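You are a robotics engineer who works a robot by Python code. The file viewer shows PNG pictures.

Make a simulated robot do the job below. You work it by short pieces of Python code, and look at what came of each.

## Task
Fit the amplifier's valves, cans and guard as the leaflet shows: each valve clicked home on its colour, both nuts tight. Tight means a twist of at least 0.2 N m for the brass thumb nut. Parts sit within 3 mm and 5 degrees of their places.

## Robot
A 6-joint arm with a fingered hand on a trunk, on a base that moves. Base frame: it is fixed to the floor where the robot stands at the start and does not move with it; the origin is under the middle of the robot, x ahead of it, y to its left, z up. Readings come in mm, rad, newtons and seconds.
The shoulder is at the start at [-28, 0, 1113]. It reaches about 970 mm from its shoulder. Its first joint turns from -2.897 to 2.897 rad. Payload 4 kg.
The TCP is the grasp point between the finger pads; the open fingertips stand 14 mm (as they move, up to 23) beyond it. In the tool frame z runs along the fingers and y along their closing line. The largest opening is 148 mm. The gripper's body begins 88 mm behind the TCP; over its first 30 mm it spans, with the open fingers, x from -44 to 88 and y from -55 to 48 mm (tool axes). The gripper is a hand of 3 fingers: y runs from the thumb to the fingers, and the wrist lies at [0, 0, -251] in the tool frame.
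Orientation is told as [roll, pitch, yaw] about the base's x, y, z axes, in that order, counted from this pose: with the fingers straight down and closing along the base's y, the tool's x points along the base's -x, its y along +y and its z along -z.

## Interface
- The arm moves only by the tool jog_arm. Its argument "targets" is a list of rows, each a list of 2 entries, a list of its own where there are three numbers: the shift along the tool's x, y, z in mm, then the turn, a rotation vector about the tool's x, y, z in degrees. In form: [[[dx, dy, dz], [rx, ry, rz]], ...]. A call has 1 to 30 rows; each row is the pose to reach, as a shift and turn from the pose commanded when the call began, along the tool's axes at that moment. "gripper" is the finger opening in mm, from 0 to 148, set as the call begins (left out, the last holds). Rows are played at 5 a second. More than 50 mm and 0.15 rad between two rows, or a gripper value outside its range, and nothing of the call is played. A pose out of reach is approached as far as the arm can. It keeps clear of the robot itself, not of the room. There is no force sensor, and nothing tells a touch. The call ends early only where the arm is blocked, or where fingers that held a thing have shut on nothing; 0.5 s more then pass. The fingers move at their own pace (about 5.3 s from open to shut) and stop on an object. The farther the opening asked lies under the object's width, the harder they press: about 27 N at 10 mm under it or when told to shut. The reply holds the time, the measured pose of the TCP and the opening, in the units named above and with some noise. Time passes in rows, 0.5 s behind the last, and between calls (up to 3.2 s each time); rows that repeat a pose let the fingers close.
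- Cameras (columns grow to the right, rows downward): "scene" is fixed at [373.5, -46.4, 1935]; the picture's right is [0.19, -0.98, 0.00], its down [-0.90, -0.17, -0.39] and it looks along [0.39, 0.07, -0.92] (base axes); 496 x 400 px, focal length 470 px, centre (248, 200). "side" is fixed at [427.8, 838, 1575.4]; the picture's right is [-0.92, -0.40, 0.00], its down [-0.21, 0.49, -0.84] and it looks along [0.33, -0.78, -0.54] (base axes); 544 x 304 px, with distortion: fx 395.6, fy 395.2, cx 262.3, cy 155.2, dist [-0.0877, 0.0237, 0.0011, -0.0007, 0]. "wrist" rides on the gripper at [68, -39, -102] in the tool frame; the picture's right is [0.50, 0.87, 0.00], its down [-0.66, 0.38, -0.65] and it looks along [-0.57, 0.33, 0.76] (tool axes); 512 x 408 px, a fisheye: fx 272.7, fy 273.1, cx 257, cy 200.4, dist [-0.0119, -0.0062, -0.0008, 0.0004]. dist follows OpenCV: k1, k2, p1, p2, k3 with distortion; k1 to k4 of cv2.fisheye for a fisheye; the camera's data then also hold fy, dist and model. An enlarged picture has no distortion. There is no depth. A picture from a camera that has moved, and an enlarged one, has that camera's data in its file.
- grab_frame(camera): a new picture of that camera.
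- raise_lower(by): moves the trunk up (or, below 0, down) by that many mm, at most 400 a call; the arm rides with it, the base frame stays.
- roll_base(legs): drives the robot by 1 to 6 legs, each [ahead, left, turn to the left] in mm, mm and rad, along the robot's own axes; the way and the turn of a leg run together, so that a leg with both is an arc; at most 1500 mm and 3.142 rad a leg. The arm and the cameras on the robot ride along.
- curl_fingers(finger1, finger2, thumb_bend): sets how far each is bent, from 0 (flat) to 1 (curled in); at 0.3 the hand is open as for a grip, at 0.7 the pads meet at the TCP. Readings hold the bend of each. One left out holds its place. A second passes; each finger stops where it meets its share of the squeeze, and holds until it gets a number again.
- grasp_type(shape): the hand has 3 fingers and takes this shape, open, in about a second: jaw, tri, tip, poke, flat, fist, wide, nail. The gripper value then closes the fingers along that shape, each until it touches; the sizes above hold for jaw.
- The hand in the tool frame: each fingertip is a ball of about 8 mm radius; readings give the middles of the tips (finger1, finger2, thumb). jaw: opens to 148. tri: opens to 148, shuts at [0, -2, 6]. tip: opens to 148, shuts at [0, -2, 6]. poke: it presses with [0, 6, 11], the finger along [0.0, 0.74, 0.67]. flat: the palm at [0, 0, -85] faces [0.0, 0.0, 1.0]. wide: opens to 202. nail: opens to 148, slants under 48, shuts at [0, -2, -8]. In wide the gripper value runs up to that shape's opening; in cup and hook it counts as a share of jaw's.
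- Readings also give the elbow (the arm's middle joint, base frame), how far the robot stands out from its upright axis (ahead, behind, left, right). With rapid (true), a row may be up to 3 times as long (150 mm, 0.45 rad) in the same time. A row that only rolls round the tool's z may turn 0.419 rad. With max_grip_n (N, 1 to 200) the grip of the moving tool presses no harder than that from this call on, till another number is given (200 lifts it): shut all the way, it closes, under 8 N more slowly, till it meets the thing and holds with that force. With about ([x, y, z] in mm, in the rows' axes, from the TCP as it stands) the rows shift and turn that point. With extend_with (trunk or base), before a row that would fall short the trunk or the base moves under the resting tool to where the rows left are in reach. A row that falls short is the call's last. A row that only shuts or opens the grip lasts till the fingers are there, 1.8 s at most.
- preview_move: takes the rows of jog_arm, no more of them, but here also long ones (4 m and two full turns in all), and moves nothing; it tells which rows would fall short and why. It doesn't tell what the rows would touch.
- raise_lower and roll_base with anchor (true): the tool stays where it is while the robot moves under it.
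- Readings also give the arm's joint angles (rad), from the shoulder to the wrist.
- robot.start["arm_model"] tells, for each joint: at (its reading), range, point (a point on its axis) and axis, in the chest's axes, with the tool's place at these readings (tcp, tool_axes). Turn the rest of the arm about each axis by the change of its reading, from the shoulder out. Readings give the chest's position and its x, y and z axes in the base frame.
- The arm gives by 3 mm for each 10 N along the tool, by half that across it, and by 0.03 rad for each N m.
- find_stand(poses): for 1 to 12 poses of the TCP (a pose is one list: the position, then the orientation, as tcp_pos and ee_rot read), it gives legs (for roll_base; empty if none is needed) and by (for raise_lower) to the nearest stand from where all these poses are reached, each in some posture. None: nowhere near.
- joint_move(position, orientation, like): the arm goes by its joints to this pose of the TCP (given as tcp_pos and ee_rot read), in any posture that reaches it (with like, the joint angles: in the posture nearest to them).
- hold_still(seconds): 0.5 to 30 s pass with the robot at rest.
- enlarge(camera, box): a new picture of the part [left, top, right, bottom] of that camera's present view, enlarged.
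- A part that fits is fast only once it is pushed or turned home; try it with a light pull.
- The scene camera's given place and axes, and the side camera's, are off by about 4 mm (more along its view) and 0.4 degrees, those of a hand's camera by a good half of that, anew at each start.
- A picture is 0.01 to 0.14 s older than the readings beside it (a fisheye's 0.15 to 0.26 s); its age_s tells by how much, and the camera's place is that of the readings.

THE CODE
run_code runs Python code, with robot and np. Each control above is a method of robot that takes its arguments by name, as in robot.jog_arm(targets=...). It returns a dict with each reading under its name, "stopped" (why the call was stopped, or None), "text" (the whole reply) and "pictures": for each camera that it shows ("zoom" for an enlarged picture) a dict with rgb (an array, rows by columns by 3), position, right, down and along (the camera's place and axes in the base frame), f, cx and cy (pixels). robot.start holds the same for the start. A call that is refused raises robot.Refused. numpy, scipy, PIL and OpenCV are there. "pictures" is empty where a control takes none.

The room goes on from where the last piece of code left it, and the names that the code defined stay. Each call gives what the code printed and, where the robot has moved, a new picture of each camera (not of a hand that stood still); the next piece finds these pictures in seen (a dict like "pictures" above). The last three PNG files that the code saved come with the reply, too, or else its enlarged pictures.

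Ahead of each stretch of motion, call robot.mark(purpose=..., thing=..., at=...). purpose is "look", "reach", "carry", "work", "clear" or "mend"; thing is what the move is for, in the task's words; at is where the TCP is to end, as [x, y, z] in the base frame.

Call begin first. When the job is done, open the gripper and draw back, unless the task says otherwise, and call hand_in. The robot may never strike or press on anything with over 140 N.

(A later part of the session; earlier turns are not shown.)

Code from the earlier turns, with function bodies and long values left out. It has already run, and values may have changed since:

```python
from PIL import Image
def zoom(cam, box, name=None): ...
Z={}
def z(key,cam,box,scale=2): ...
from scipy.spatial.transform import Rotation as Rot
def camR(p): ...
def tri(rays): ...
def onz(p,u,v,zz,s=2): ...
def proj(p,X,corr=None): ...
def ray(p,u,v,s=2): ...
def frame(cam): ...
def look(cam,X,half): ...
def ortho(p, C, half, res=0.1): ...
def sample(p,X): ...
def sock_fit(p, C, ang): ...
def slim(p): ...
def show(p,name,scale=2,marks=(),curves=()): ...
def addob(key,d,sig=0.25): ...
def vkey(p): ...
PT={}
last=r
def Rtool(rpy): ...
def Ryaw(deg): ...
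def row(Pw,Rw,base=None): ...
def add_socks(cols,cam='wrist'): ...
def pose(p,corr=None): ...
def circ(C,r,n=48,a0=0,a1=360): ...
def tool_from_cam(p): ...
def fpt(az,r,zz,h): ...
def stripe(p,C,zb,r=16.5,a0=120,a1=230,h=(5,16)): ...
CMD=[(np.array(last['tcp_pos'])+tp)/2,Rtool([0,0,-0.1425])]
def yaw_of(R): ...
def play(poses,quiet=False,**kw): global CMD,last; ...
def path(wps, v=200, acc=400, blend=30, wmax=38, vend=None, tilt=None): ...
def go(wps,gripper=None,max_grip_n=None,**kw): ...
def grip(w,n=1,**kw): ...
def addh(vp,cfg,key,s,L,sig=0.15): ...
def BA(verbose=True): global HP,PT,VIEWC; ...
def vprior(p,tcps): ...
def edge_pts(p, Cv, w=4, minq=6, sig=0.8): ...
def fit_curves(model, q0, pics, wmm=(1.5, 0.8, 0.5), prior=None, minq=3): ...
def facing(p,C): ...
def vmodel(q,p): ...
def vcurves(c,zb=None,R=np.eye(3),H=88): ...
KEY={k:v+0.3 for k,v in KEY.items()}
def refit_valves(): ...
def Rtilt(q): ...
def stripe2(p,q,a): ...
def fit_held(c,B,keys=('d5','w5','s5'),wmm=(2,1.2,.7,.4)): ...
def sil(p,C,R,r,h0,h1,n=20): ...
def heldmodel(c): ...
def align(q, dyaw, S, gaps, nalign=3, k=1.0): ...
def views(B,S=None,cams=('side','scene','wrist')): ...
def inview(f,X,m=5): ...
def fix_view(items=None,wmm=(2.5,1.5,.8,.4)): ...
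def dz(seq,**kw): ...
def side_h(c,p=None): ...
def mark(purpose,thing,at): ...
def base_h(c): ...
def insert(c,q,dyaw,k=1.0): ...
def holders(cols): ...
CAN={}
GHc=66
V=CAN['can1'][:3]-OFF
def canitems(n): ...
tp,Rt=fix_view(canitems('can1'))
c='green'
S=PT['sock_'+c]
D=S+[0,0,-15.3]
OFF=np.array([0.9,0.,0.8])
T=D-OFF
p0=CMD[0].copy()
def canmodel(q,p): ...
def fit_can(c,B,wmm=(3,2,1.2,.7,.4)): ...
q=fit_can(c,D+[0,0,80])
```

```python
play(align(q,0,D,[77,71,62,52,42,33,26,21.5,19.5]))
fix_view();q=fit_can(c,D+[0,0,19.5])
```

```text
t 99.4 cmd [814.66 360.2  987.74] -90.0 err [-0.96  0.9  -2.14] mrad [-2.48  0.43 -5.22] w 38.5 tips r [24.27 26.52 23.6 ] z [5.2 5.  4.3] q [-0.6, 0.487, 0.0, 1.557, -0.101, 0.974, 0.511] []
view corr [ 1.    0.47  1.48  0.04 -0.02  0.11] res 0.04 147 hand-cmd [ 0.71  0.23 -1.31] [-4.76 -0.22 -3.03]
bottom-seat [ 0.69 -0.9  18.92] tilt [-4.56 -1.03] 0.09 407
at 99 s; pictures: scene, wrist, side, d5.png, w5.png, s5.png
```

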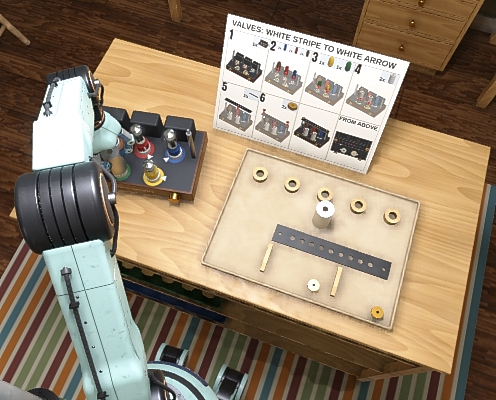

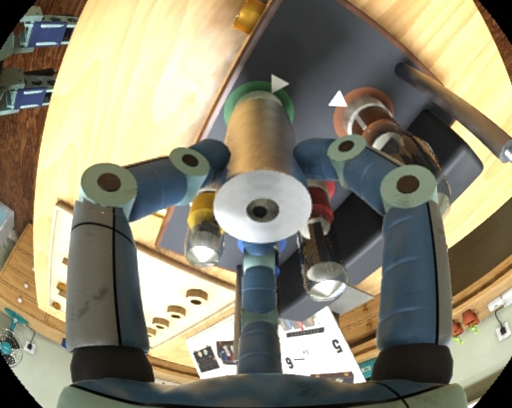

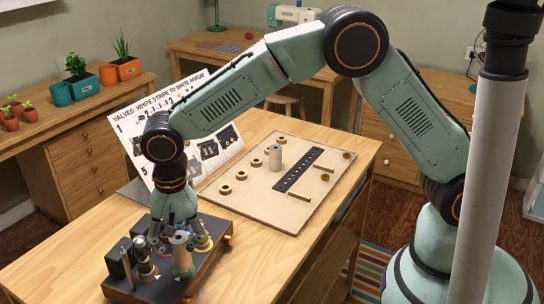

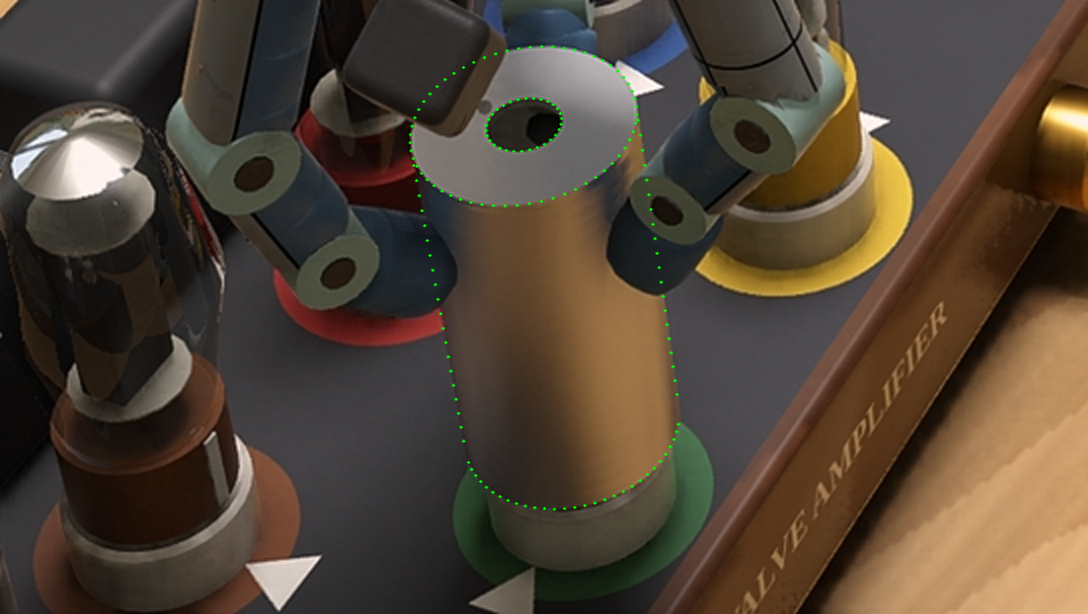

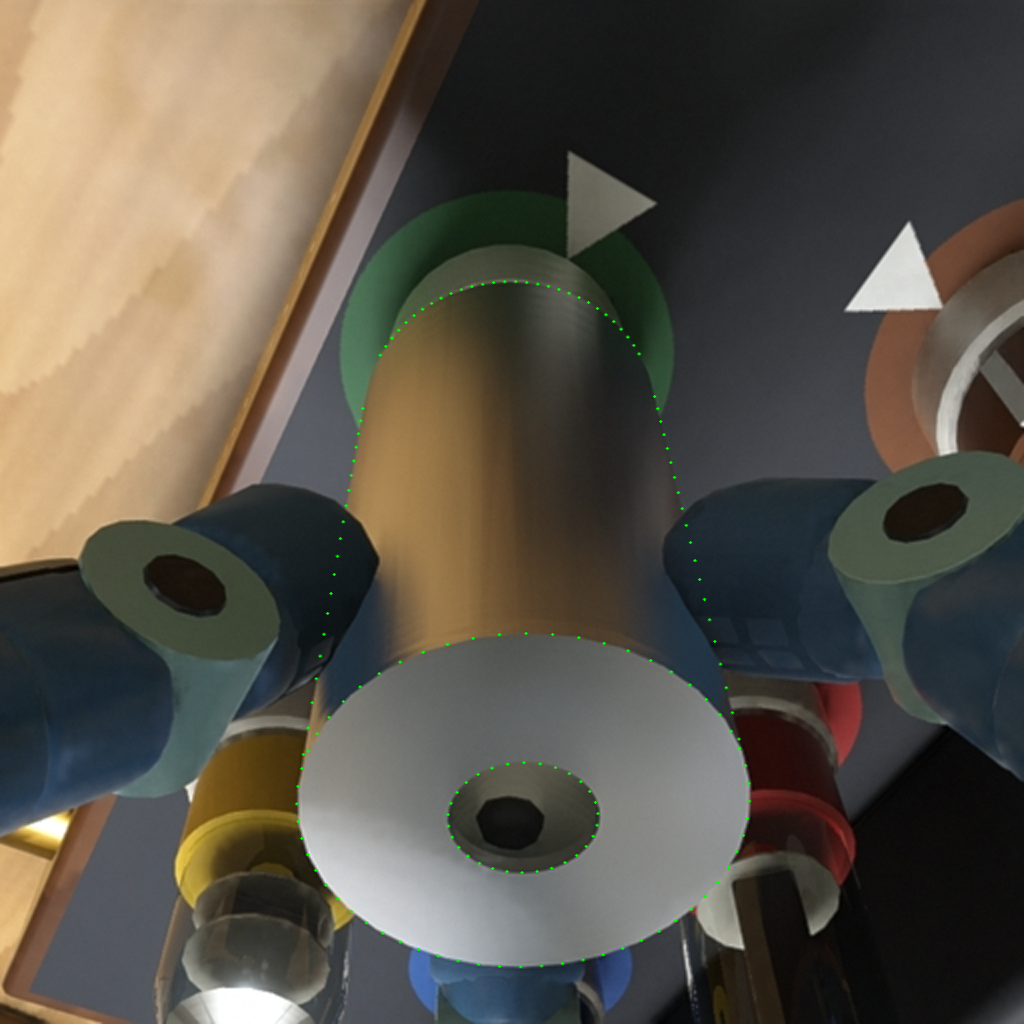

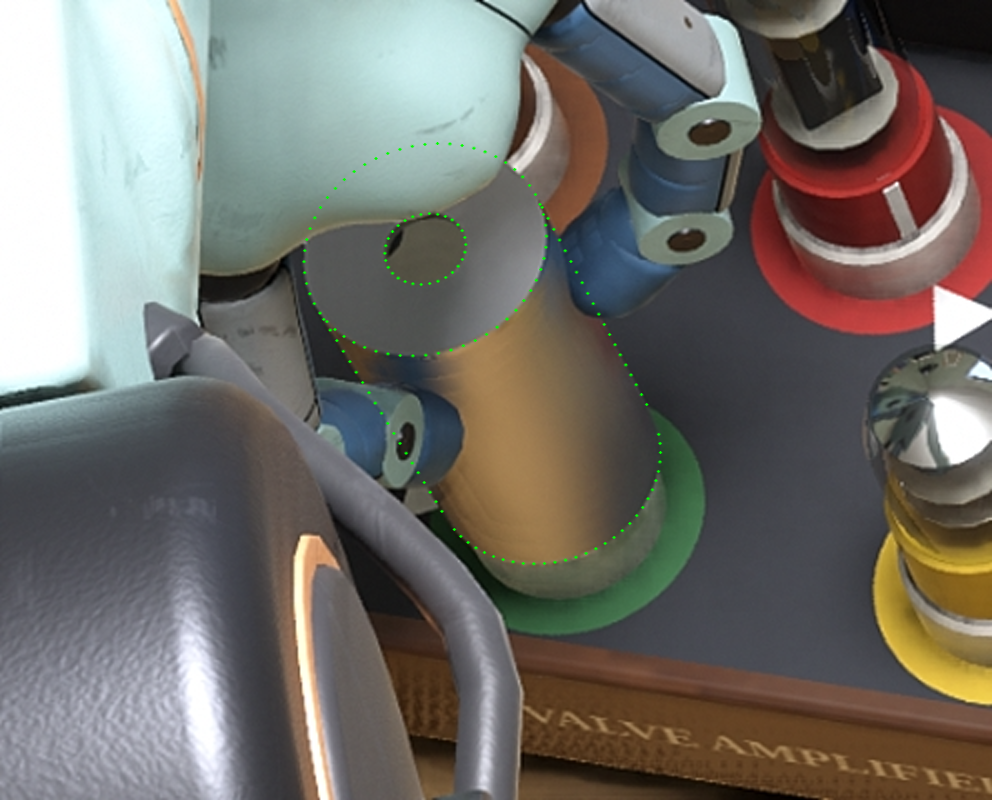

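```python
qq=q.copy();qq[:2]=D[:2]+.75*(q[:2]-D[:2])
play(align(qq,0,D,[18,16.5,14,11,8,6],nalign=1,k=0.5))
fix_view();q=fit_can(c,D+[0,0,6])
```

```text
t 100.9 cmd [814.18 360.72 974.82] -90.0 err [ 0.32 -0.52 -0.42] mrad [ 1.24  1.9  -4.2 ] w 38.1 tips r [25.13 26.52 24.6 ] z [5.2 5.  4.9] q [-0.597, 0.501, 0.0, 1.573, -0.093, 0.942, 0.504] []
view corr [ 1.    0.68 -0.78 -0.17 -1.71  1.73] res 0.04 178 hand-cmd [0.33 0.26 0.7 ] [ 1.57  0.26 -3.21]
bottom-seat [-0.24  0.37  7.2 ] tilt [ 2.19 -0.66] 0.09 345
at 101 s; pictures: scene, wrist, side, d5.png, w5.png, s5.png
```

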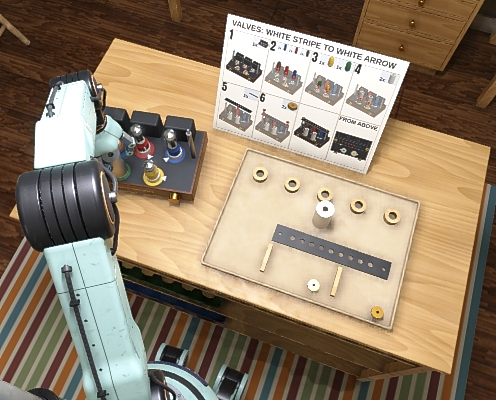

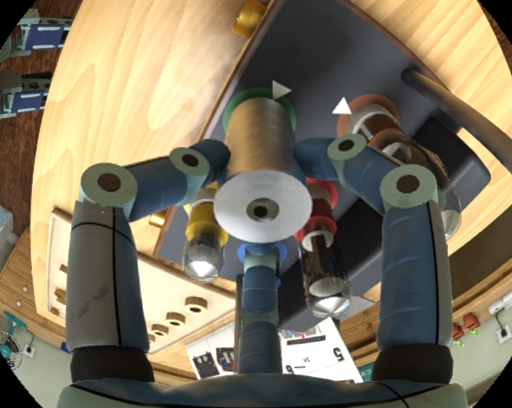

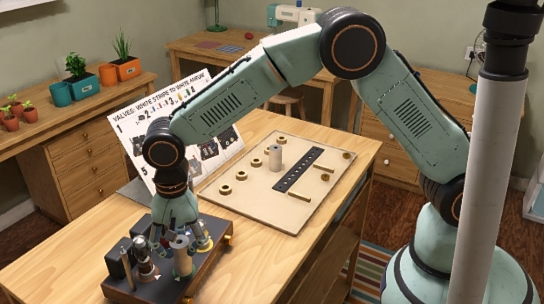

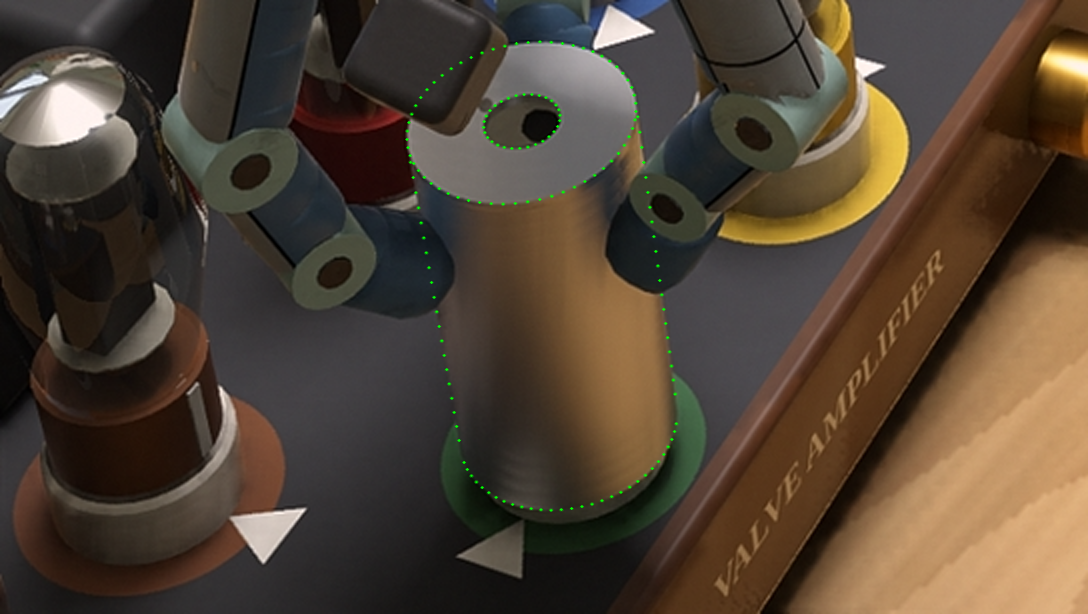

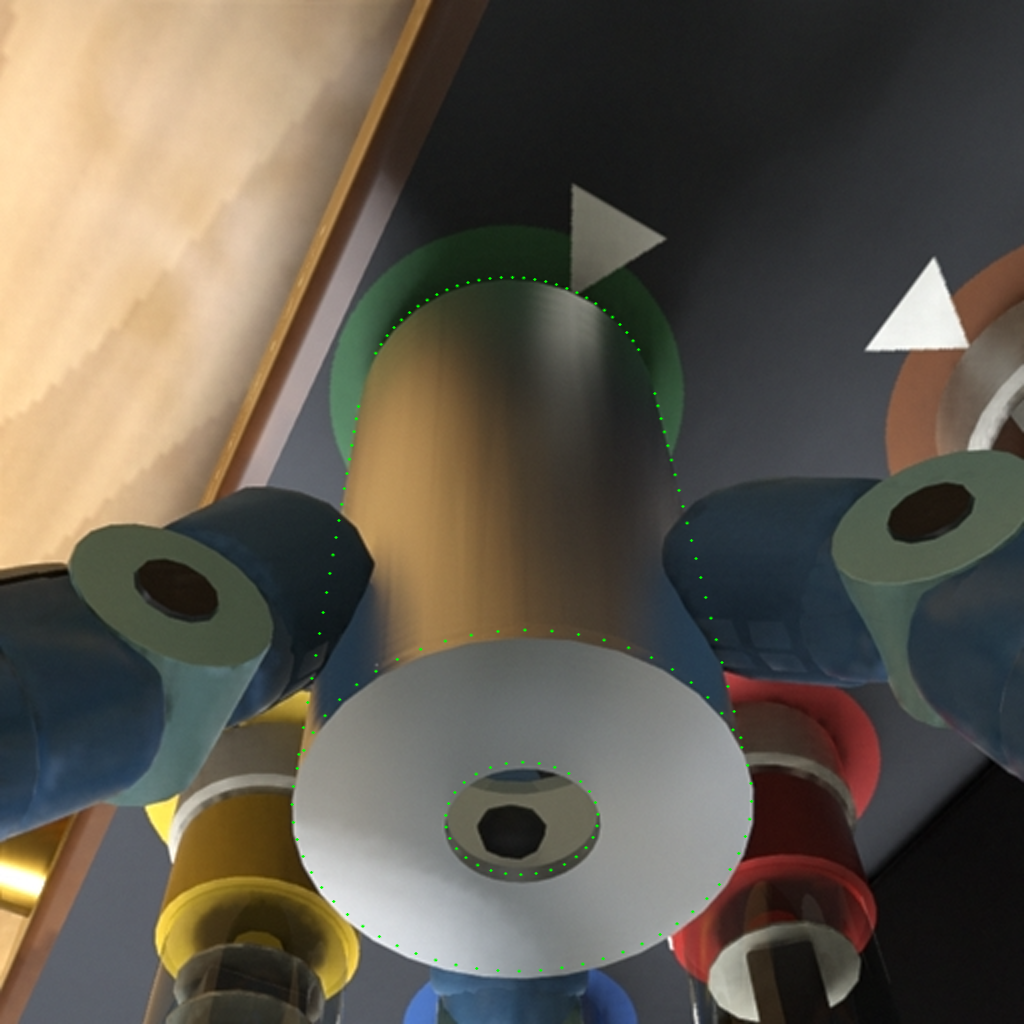

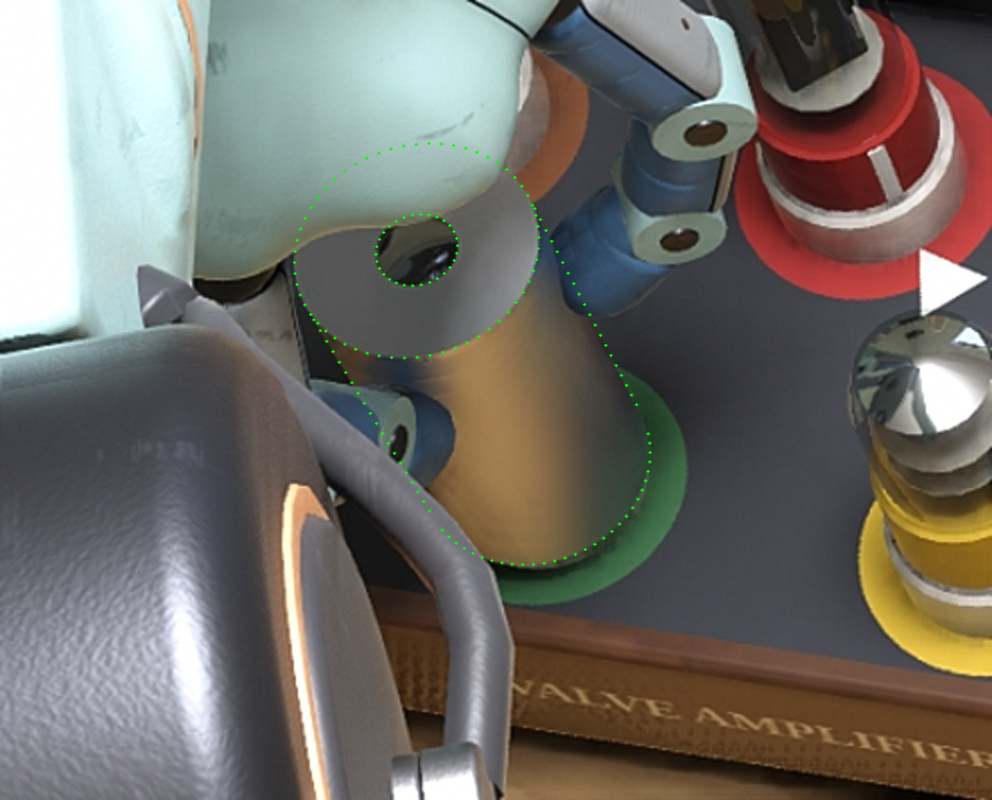

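```python
def can_h(c):
    D=PT['sock_'+c]+[0,0,-15.3];ps=[look('side',D+[0,0,35],55),look('scene',D+[0,0,30],70)]
    q,e,n=fit_curves(canmodel,np.r_[D+[0,0,.5],0,0],ps,wmm=(3,2,1,.5),minq=2);print('can',q[:3]-D,q[3:],round(e,2));return q,ps[0]
mark('work','can',CMD[0]-[0,0,7])
dz(-np.linspace(0,6.8+7,7)[1:]);q0,pa=can_h(c);zp=fix_view()[0][2]
up=zp-CMD[0][2]+2.5
dz([up*.4,up*.8,up]);q1,pb=can_h(c);fix_view()
Image.fromarray(np.hstack([pa['rgb'][:,170:400],pb['rgb'][:,170:400]])).resize((1380,921),Image.BICUBIC).save('cmp.png')
```

```text
t 102.3 cmd [814.18 360.72 961.02] -90.0 err [ 0.82 -0.52  5.18] mrad [ 2.24 -2.09 -2.24] w 38.9 tips r [25.13 25.09 23.2 ] z [5.2 3.6 4.2] q [-0.593, 0.51, 0.0, 1.581, -0.093, 0.92, 0.504] []
can [-0.38  0.29 -0.14] [ 0.42 -0.45] 0.08
view corr [-0.05 -0.91  0.17 -0.82  0.68 -0.27] res 0.04 206 hand-cmd [0.09 0.31 5.66] [ 2.59 -1.76 -3.21]
t 103.2 cmd [814.18 360.72 969.18] -90.0 err [ 1.22 -1.42 -0.98] mrad [ 2.24  0.9  -4.21] w 38.2 tips r [25.13 25.69 23.4 ] z [5.2 4.4 3.6] q [-0.592, 0.508, 0.0, 1.576, -0.091, 0.93, 0.503] []
can [ 0.27 -0.5   0.85] [6.25 1.59] 0.08
view corr [ 0.35 -0.98  0.53 -1.11 -0.22  0.24] res 0.04 198 hand-cmd [ 0.7  -0.95 -1.47] [ 2.19  0.19 -2.72]
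at 103 s; pictures: scene, wrist, side, cmp.png
```

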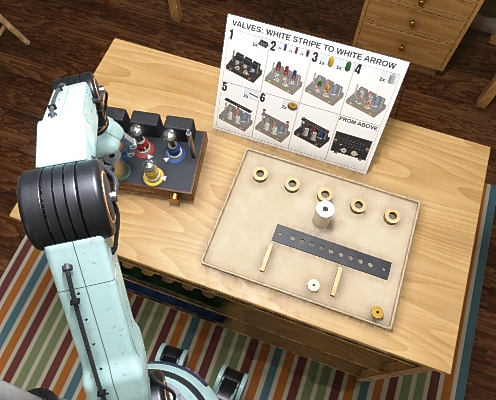

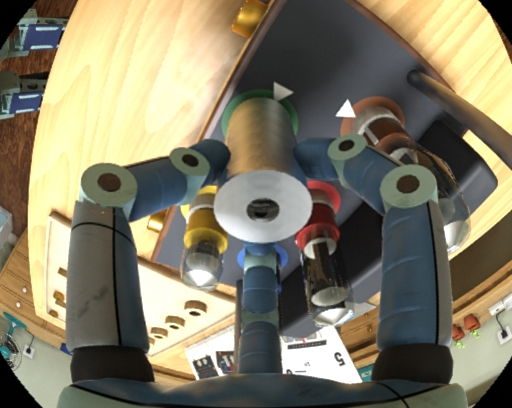

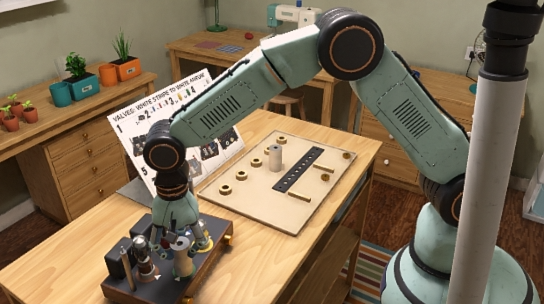

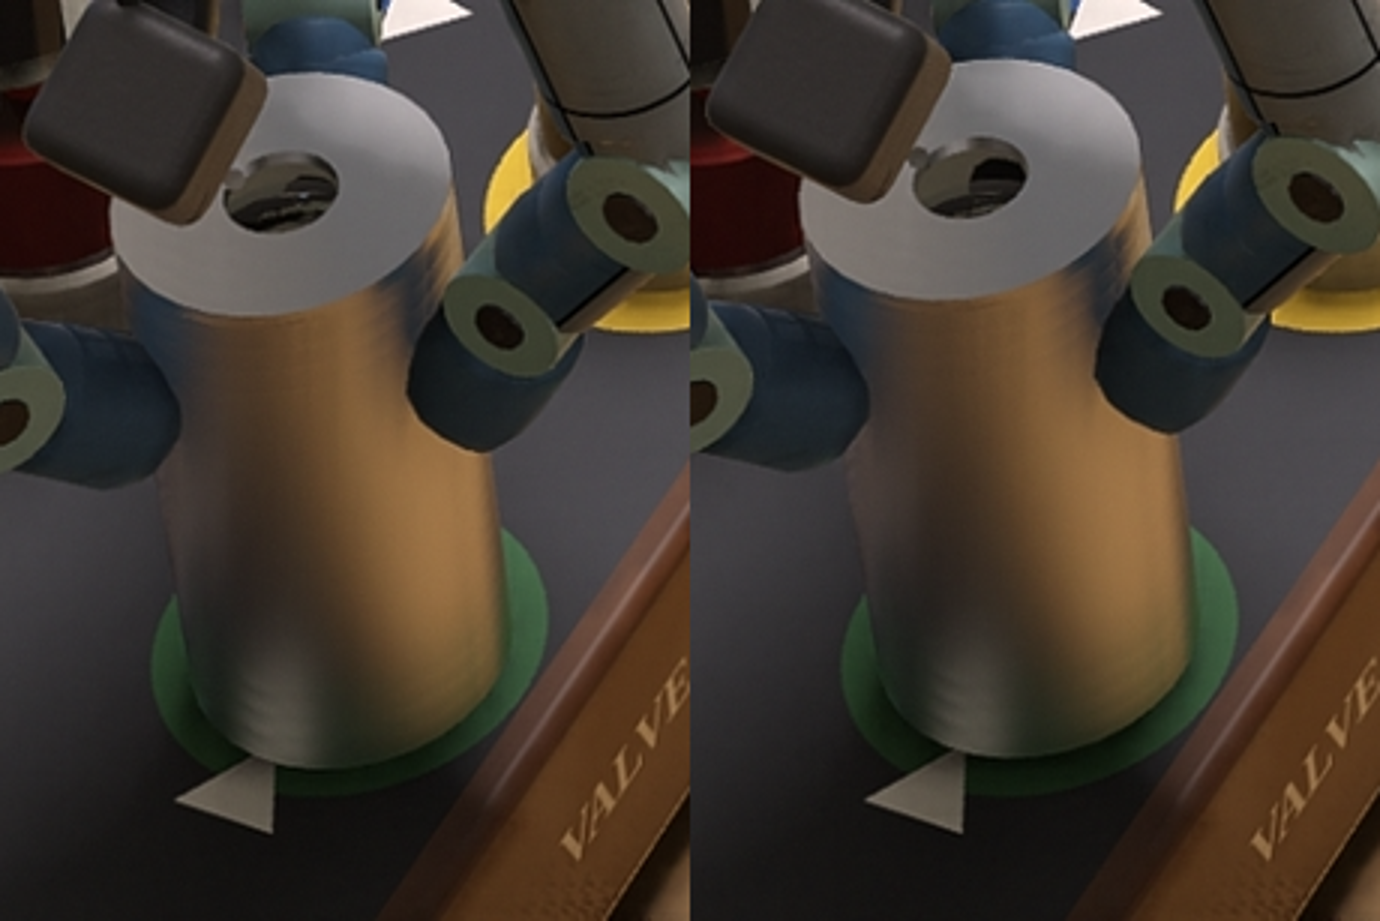

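```python
mark('carry','can',D+[0,0,GHc])
dz([-1.5,-3]);can_h(c)
mark('clear','can',[D[0],D[1],1040])
grip(58)
OFF=np.array([0.7,0.6,0.]);V=CAN['can2'][:3]-OFF
mark('reach','can',V+[0,0,GHc+2])
p0=CMD[0].copy()
go([([p0[0],p0[1],1072],-90),([V[0],V[1],1020],-88),(V+[0,0,GHc+2],-88)],blend=[48,50],v=200,acc=350,vend=150,tilt=[0,0,0])
tp,Rt=fix_view(canitems('can2'));print(tp-CAN['can2'][:3]);can_h('green')
show(look('wrist',CAN['can2'][:3]+[0,0,50],55),'w5',scale=2,curves=[circ(a,b) for a,b,_ in canitems('can2')]);
```

```text
t 104.0 cmd [814.18 360.72 966.18] -90.0 err [ 1.12 -0.92  1.52] mrad [ 2.24  0.9  -4.21] w 38.7 tips r [25.13 25.3  23.  ] z [5.2 4.8 3. ] q [-0.592, 0.51, 0.0, 1.578, -0.093, 0.927, 0.503] []
can [ 0.4  -0.5  -0.06] [2.67 0.03] 0.09
t 105.0 cmd [814.18 360.72 966.18] -90.0 err [ 1.52 -1.02 -0.08] mrad [ 2.24  0.9  -4.21] w 58.0 tips r [36.86 37.16 35.61] z [6.3 6.6 6.4] q [-0.592, 0.511, 0.0, 1.578, -0.093, 0.925, 0.503] []
t 109.7 cmd [ 799.06 -144.46  926.67] -88.0 err [0.44 0.16 0.43] mrad [-0.83 -5.03 -0.11] w 57.7 tips r [36.86 35.94 36.6 ] z [6.3 6.1 6.1] q [0.375, 0.567, 0.0, 1.578, 0.073, 0.859, -0.597] []
view corr [-0.18  1.23 -2.22 -0.71  0.54  0.34] res 0.03 126 hand-cmd [0.16 0.76 2.73] [ 0.04 -4.53  0.07]
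[-0.54  0.16 70.73]
can [ 0.55 -0.62 -0.17] [-1.74 -2.29] 0.01
at 110 s; pictures: scene, wrist, side, w5.png
```

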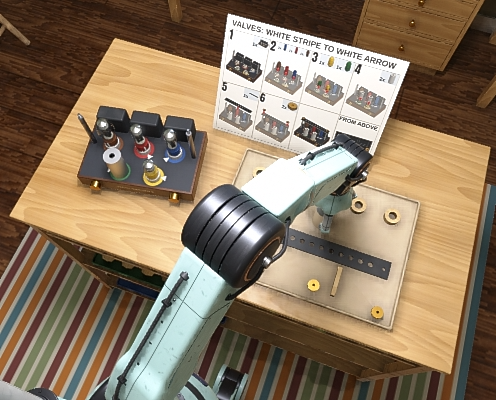

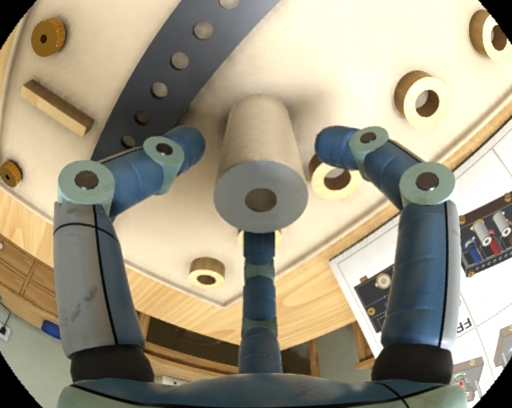

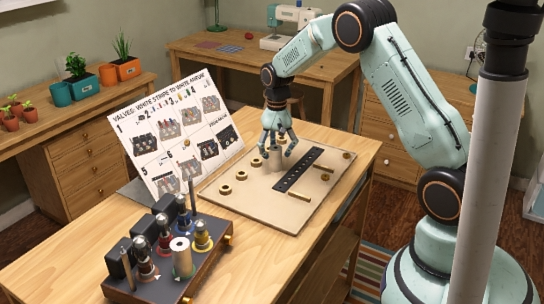

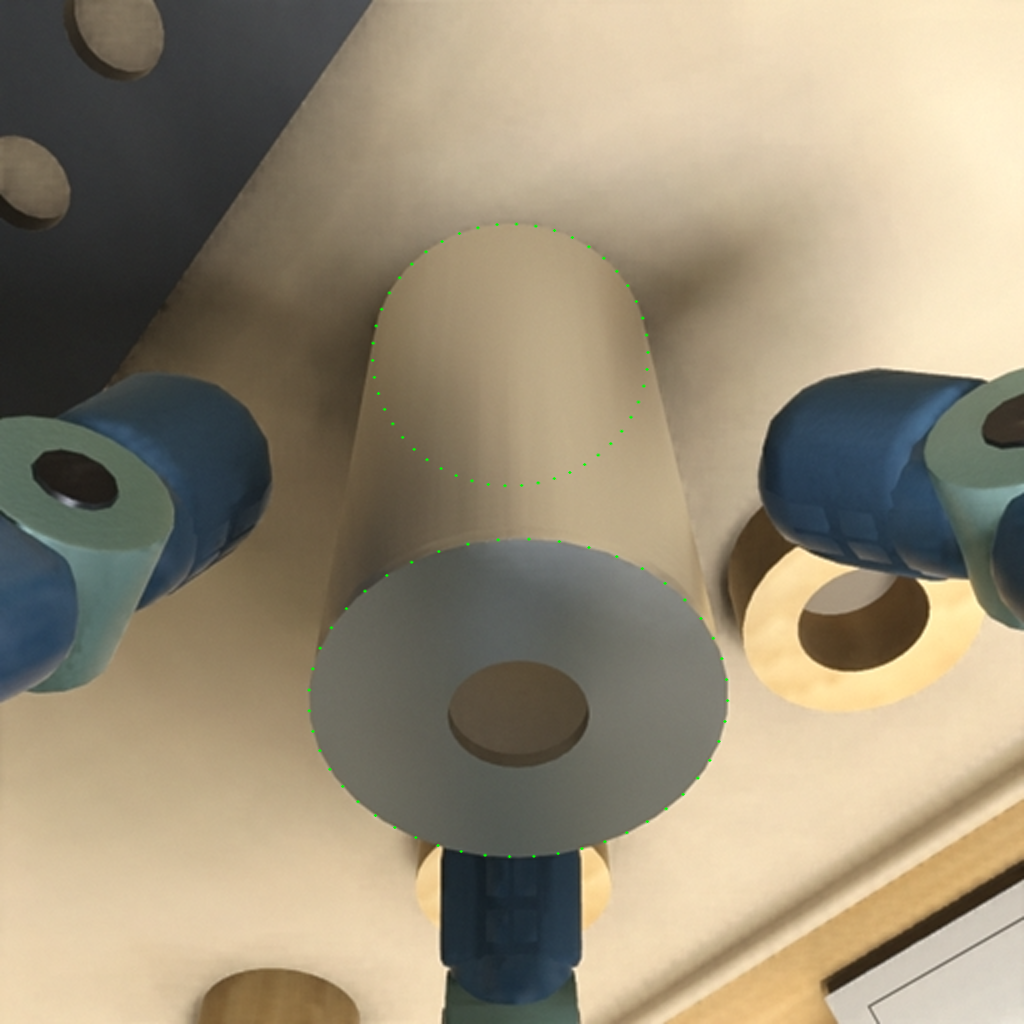

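```python
grip(28)
assert last['width']>32
c='yellow';S=PT['sock_'+c];D=S+[0,0,-15.3];OFF=np.array([0.9,0.,0.8]);T=D-OFF
mark('carry','can',D+[0,0,GHc+2])
p0=CMD[0].copy()
go([(p0+[0,0,100],-88),([812,190,1088],-88),([T[0],T[1],1088],-88),(T+[0,0,GHc+82],-88)],blend=[70,35,28],v=190,acc=300,vend=130)
fix_view();q=fit_can(c,D+[0,0,80])
if np.hypot(*(q[:2]-D[:2]))<3 and 76<q[2]-D[2]<84:
    play(align(q,0,D,[77,71,62,52,42,33,26,21.5,19.5],k=0.7))
    fix_view();q=fit_can(c,D+[0,0,19.5])
```

```text
t 110.8 cmd [ 799.06 -144.46  926.67] -88.0 err [0.54 0.16 0.73] mrad [-0.76 -7.03 -0.11] w 37.5 tips r [26.57 25.55 24.9 ] z [4.6 4.8 5.2] q [0.375, 0.567, 0.0, 1.58, 0.073, 0.859, -0.597] []
t 115.3 cmd [ 817.45  276.63 1049.97] -88.0 err [0.25 0.07 0.23] mrad [-0.83 -5.03 -0.11] w 37.6 tips r [26.57 25.74 24.9 ] z [4.6 4.7 5.2] q [-0.456, 0.339, 0.0, 1.592, -0.073, 1.079, 0.309] []
view corr [-0.27 -0.    0.35  0.04  0.02 -1.04] res 0.03 235 hand-cmd [ 0.03 -0.4   0.57] [-0.26 -4.85  0.35]
bottom-seat [-0.25 -0.95 80.01] tilt [-3.07 -4.42] 0.09 421
t 117.5 cmd [817.91 277.43 989.47] -88.0 err [-1.41  0.67 -0.77] mrad [-4.22 -1.16 -1.11] w 37.5 tips r [26.57 25.74 24.9 ] z [4.6 4.7 5.2] q [-0.45, 0.417, 0.0, 1.653, -0.079, 0.948, 0.316] []
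view corr [ 0.54  0.88 -0.28 -0.04  0.35 -1.63] res 0.04 199 hand-cmd [-0.17  0.46  0.64] [-4.04  1.13 -0.11]
bottom-seat [-0.46  0.58 19.39] tilt [-4.14  3.19] 0.08 367
at 118 s; pictures: scene, wrist, side, d5.png, w5.png, s5.png
```

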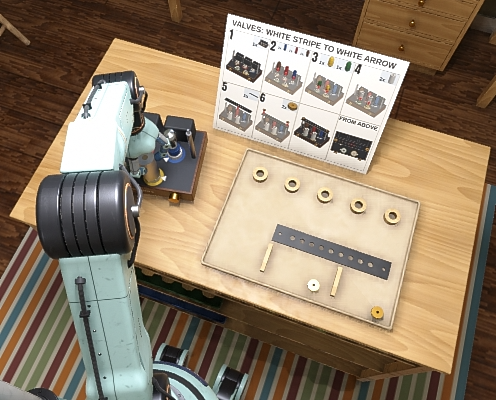

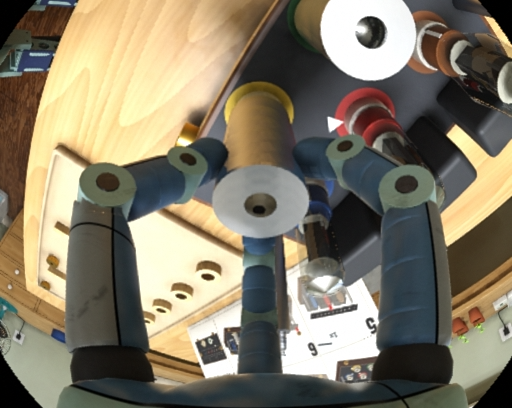

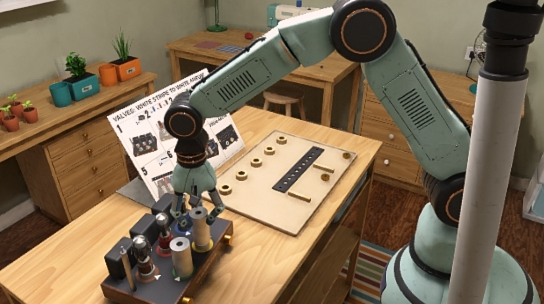

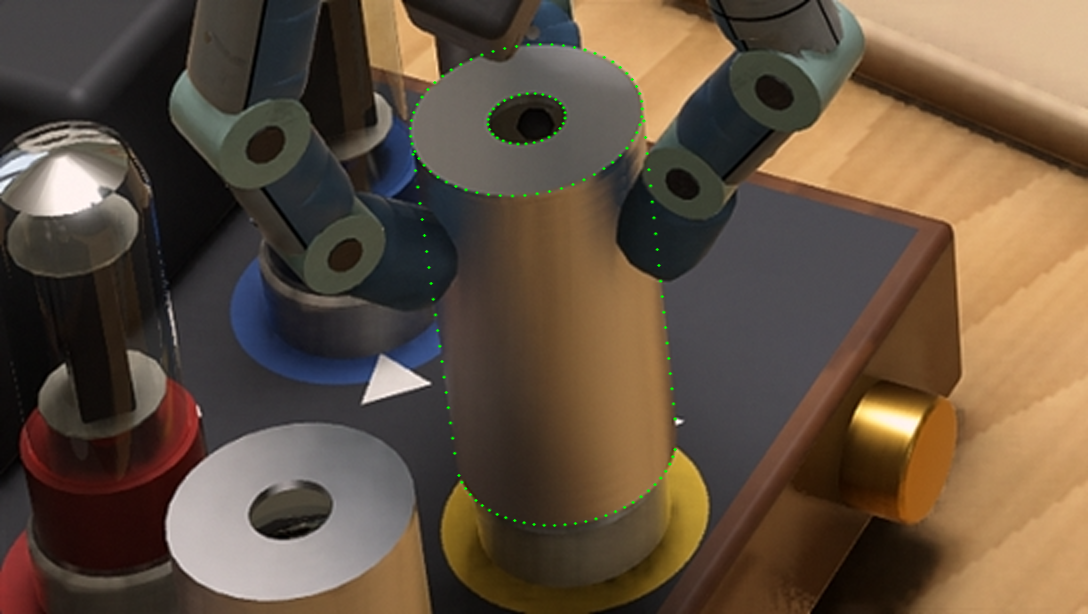

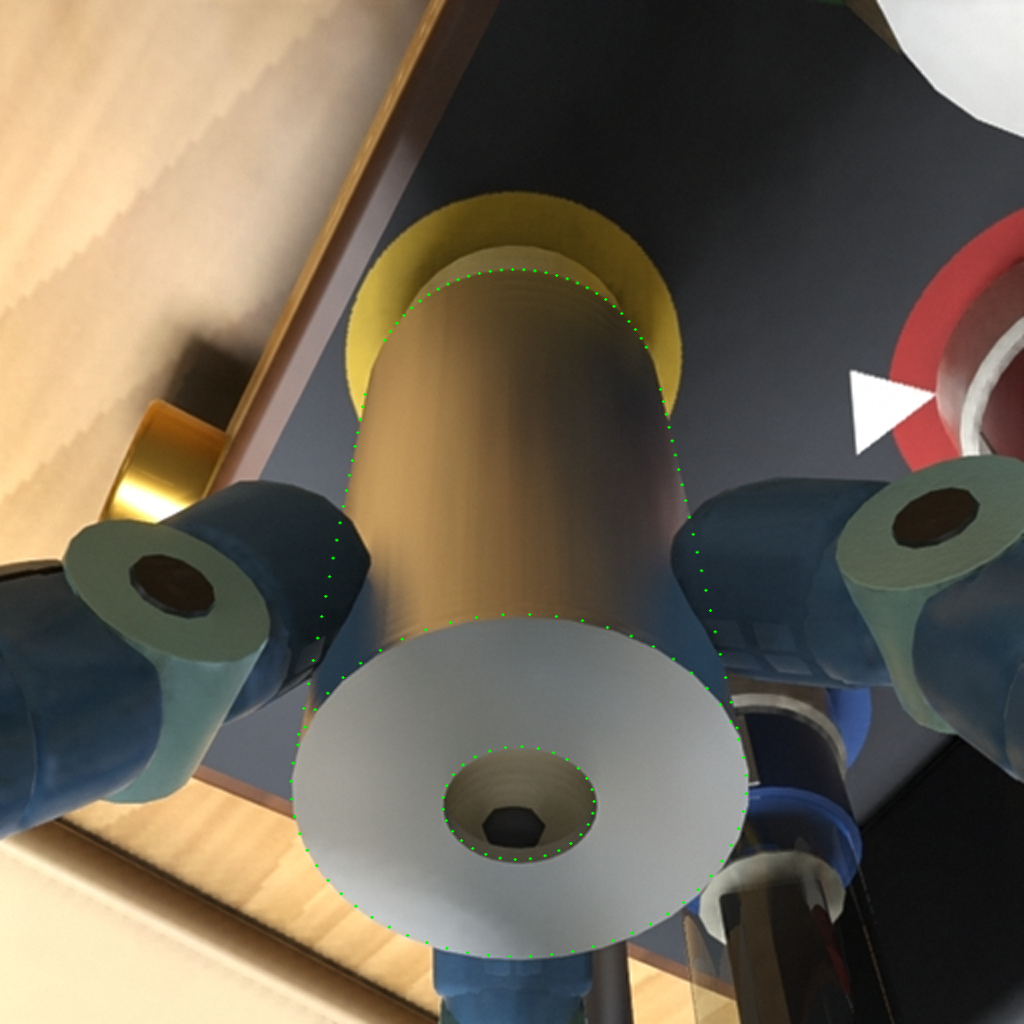

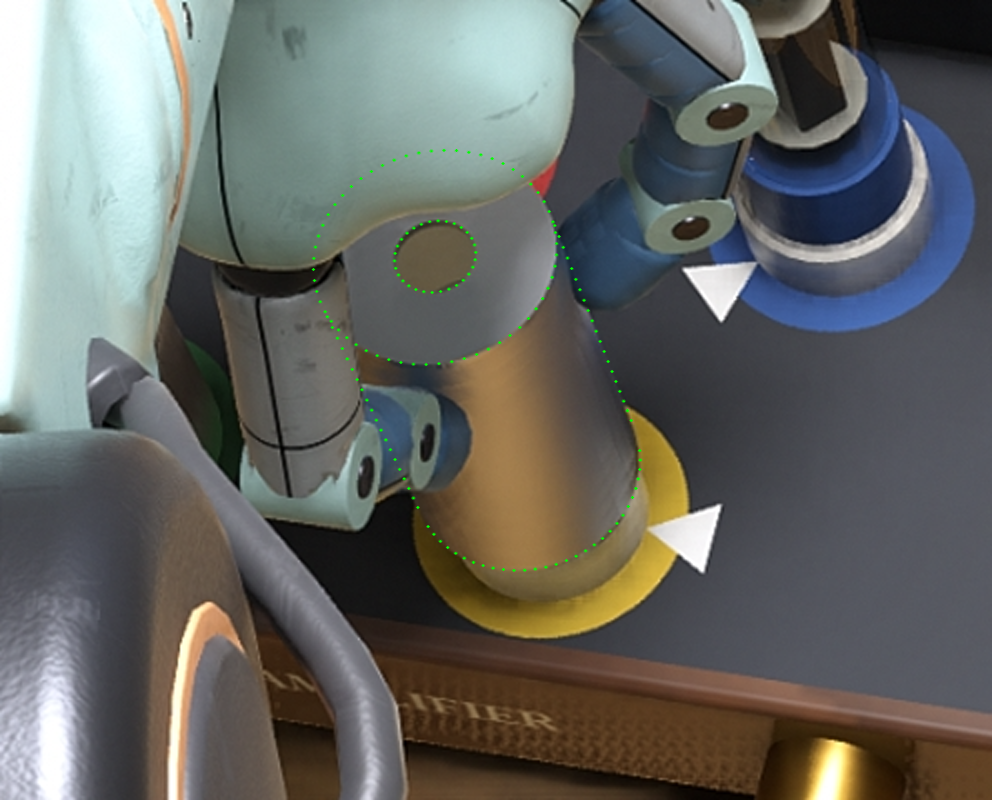

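```python
qq=q.copy();qq[:2]=D[:2]+.7*(q[:2]-D[:2])
play(align(qq,0,D,[18,16.5,14,11,8,6],nalign=1,k=0.3))
fix_view();q=fit_can(c,D+[0,0,6.5])
if q[2]-D[2]<9 and last['tcp_pos'][2]-CMD[0][2]<3:
    mark('work','can',CMD[0]-[0,0,6])
    dz(-np.linspace(0,q[2]-D[2]+3.5,6)[1:]);q0,pa=can_h(c);show(pa,'d5')
```

```text
t 119.1 cmd [818.17 276.94 976.08] -88.0 err [0.23 1.06 0.32] mrad [-5.46 -0.21 -1.11] w 37.5 tips r [26.57 25.74 24.9 ] z [4.6 4.7 5.2] q [-0.447, 0.436, 0.0, 1.662, -0.079, 0.918, 0.314] []
view corr [ 0.34 -0.19  0.16  0.17  0.31 -0.89] res 0.04 205 hand-cmd [ 0.94  0.46 -0.09] [-6.06  2.9   0.03]
bottom-seat [0.52 0.15 5.69] tilt [-3.37  8.18] 0.09 387
t 120.6 cmd [818.17 276.94 966.89] -88.0 err [0.43 0.56 3.01] mrad [-5.42 -1.21 -1.11] w 38.0 tips r [26.57 25.74 24.2 ] z [4.6 4.7 4.9] q [-0.447, 0.445, 0.0, 1.67, -0.08, 0.901, 0.314] []
can [ 0.54  0.08 -0.22] [-1.35  0.65] 0.09
at 121 s; pictures: scene, wrist, side, w5.png, s5.png, d5.png
```

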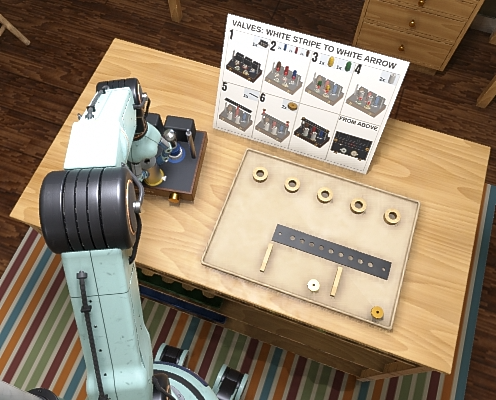

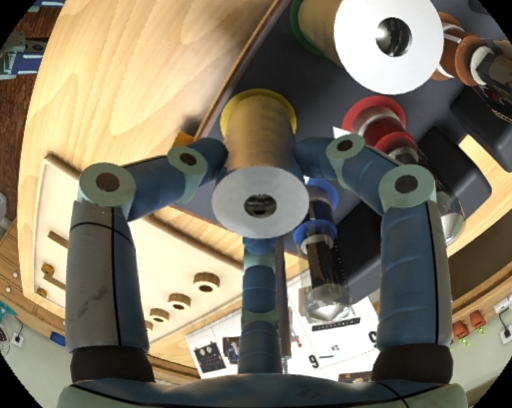

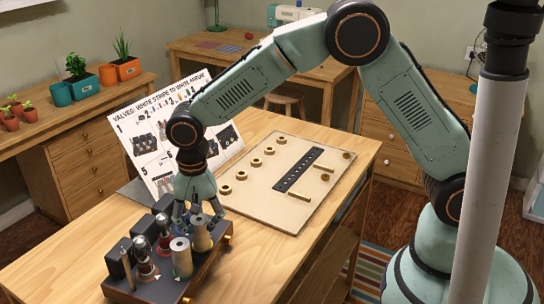

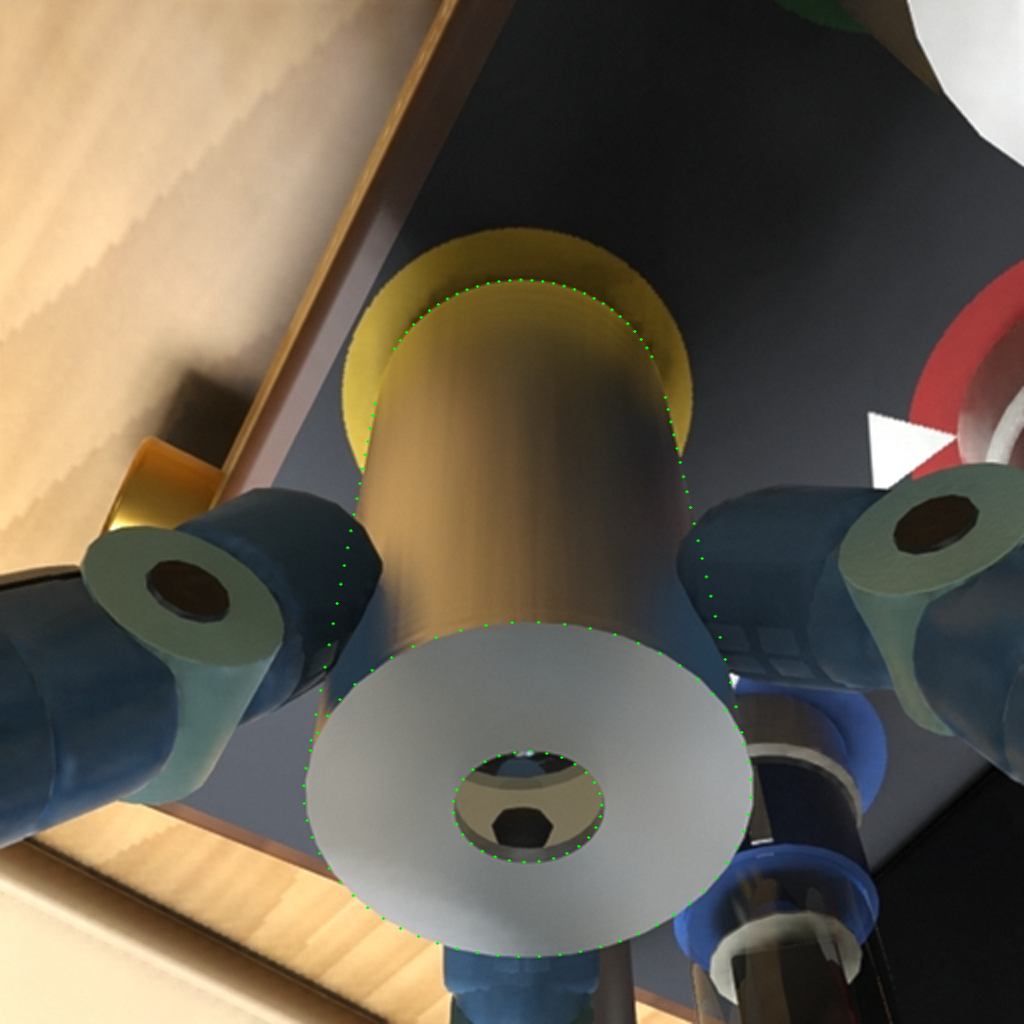

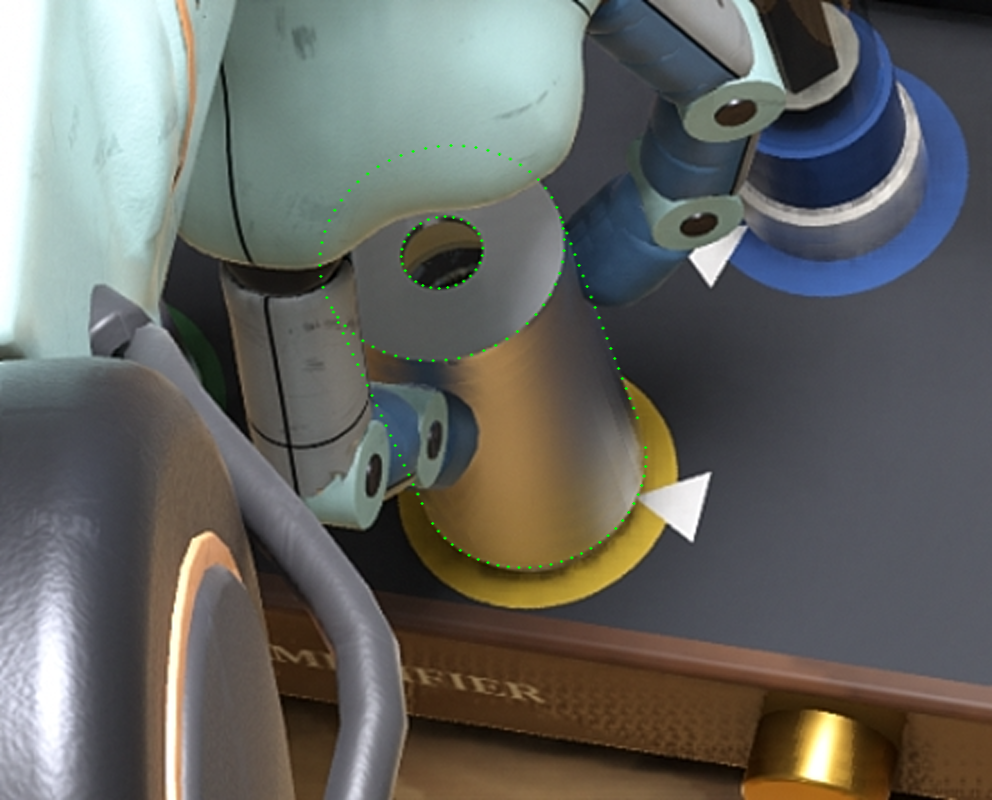

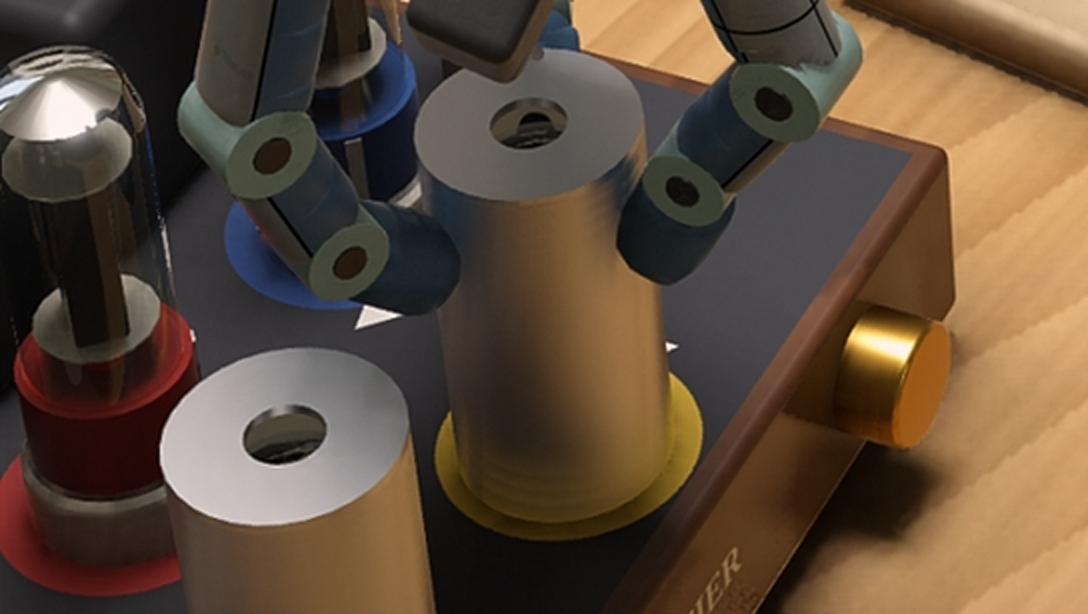

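```python
G=(PT['gh1']+PT['gh2'])/2;d=PT['gh1']-PT['gh2'];ga=np.degrees(np.arctan2(d[1],d[0]));print(G,ga,np.linalg.norm(d))
def Rg(q): return Rtilt(q)@Rot.from_euler('z',q[5]/1000+np.pi/2).as_matrix()
GD=dict(L=142,W=22,T=4.5,rs=3.5,rb=6,pitch=24,hs=128)
def gcurves(q,p,D=None,bottom=True):
    D=D or GD;C=np.array(q[:3]);R=Rg(q);o=R.T@(pose(p)[0]-C);L,W,T=D['L'],D['W'],D['T']
    ln=lambda a,b,n:np.linspace(a,b,n)
    cs=[ln([-L+2,s*W,0],[L-2,s*W,0],70) for s in(1,-1)]+[ln([s*L,-W+2,0],[s*L,W-2,0],20) for s in(1,-1)]
    if bottom:
        for s in(1,-1):
            if s*o[1]>W+.4*o[2]: cs.append(ln([-L+2,s*W,-T],[L-2,s*W,-T],70))
            if s*o[0]>L+.4*o[2]: cs.append(ln([s*L,-W+2,-T],[s*L,W-2,-T],20))
    a=lambda x:np.degrees(np.arctan2(o[1],o[0]-x))
    cs+=[circ([s*D['hs'],0,0],D['rs'],20) for s in(1,-1)]+[circ([i*D['pitch'],0,0],D['rb'],16,a(i*24)-90,a(i*24)+90) for i in range(-4,5)]
    return [C+c@R.T for c in cs]
ks=list(GD)
m=lambda q,p:gcurves(np.r_[q[:3],0,0,q[3]],p,dict(zip(ks,q[4:])))
q,e,n=fit_curves(m,np.r_[G,np.radians(ga-90)*1000,[GD[k] for k in ks]],[Z[k] for k in('sG','sH','sI','dH','dI')],wmm=(1.2,.7,.4))
print(q,e,n);GD=dict(zip(ks,q[4:]));GQ=np.r_[q[:3],0,0,q[3]]
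show(Z['dH'],'d5',curves=gcurves(GQ,Z['dH']))
for nm,kk in(('shL',['sA','dA']),('shR',['sB','dC'])):
    C=PT[nm]
    print(nm,C,fit_curves(lambda q,p:sil(p,C+[q[0],q[1],0],np.eye(3),q[3],1,12,10)+sil(p,C+[q[0],q[1],0],np.eye(3),q[4],-60,-2,20)+[circ(C+q[:3],q[4],30)],[0,0,0,2.8,6],[Z[k] for k in kk],wmm=(1,.6,.4)))
X=tri([ray(Z['sH'],797,412),ray(Z['dH'],535,287)]);print('strip corner',X,Rg(GQ).T@(X[0]-GQ[:3]))
```

```text
[ 727.43 -178.37  863.66] 81.19207189678009 255.97140135677571
[ 727.31 -178.33  863.76 -153.61  142.01   22.      4.89    3.45    5.87   24.    127.98] 0.003235283581406781 1112
shL [ 883.83  448.48 1014.37] (array([-0.1 ,  0.07,  0.06,  2.96,  6.01]), np.float64(0.08020058694706325), 162)
shR [ 890.86  192.52 1014.37] (array([-0.14,  0.02,  0.15,  2.98,  6.05]), np.float64(0.09755354393593581), 168)
strip corner (array([ 691.21, -199.33,  872.12]), [np.float64(0.24201853067684356), np.float64(0.24201853067700774)]) [-26.28  32.47   8.36]
at 121 s; pictures: d5.png
```

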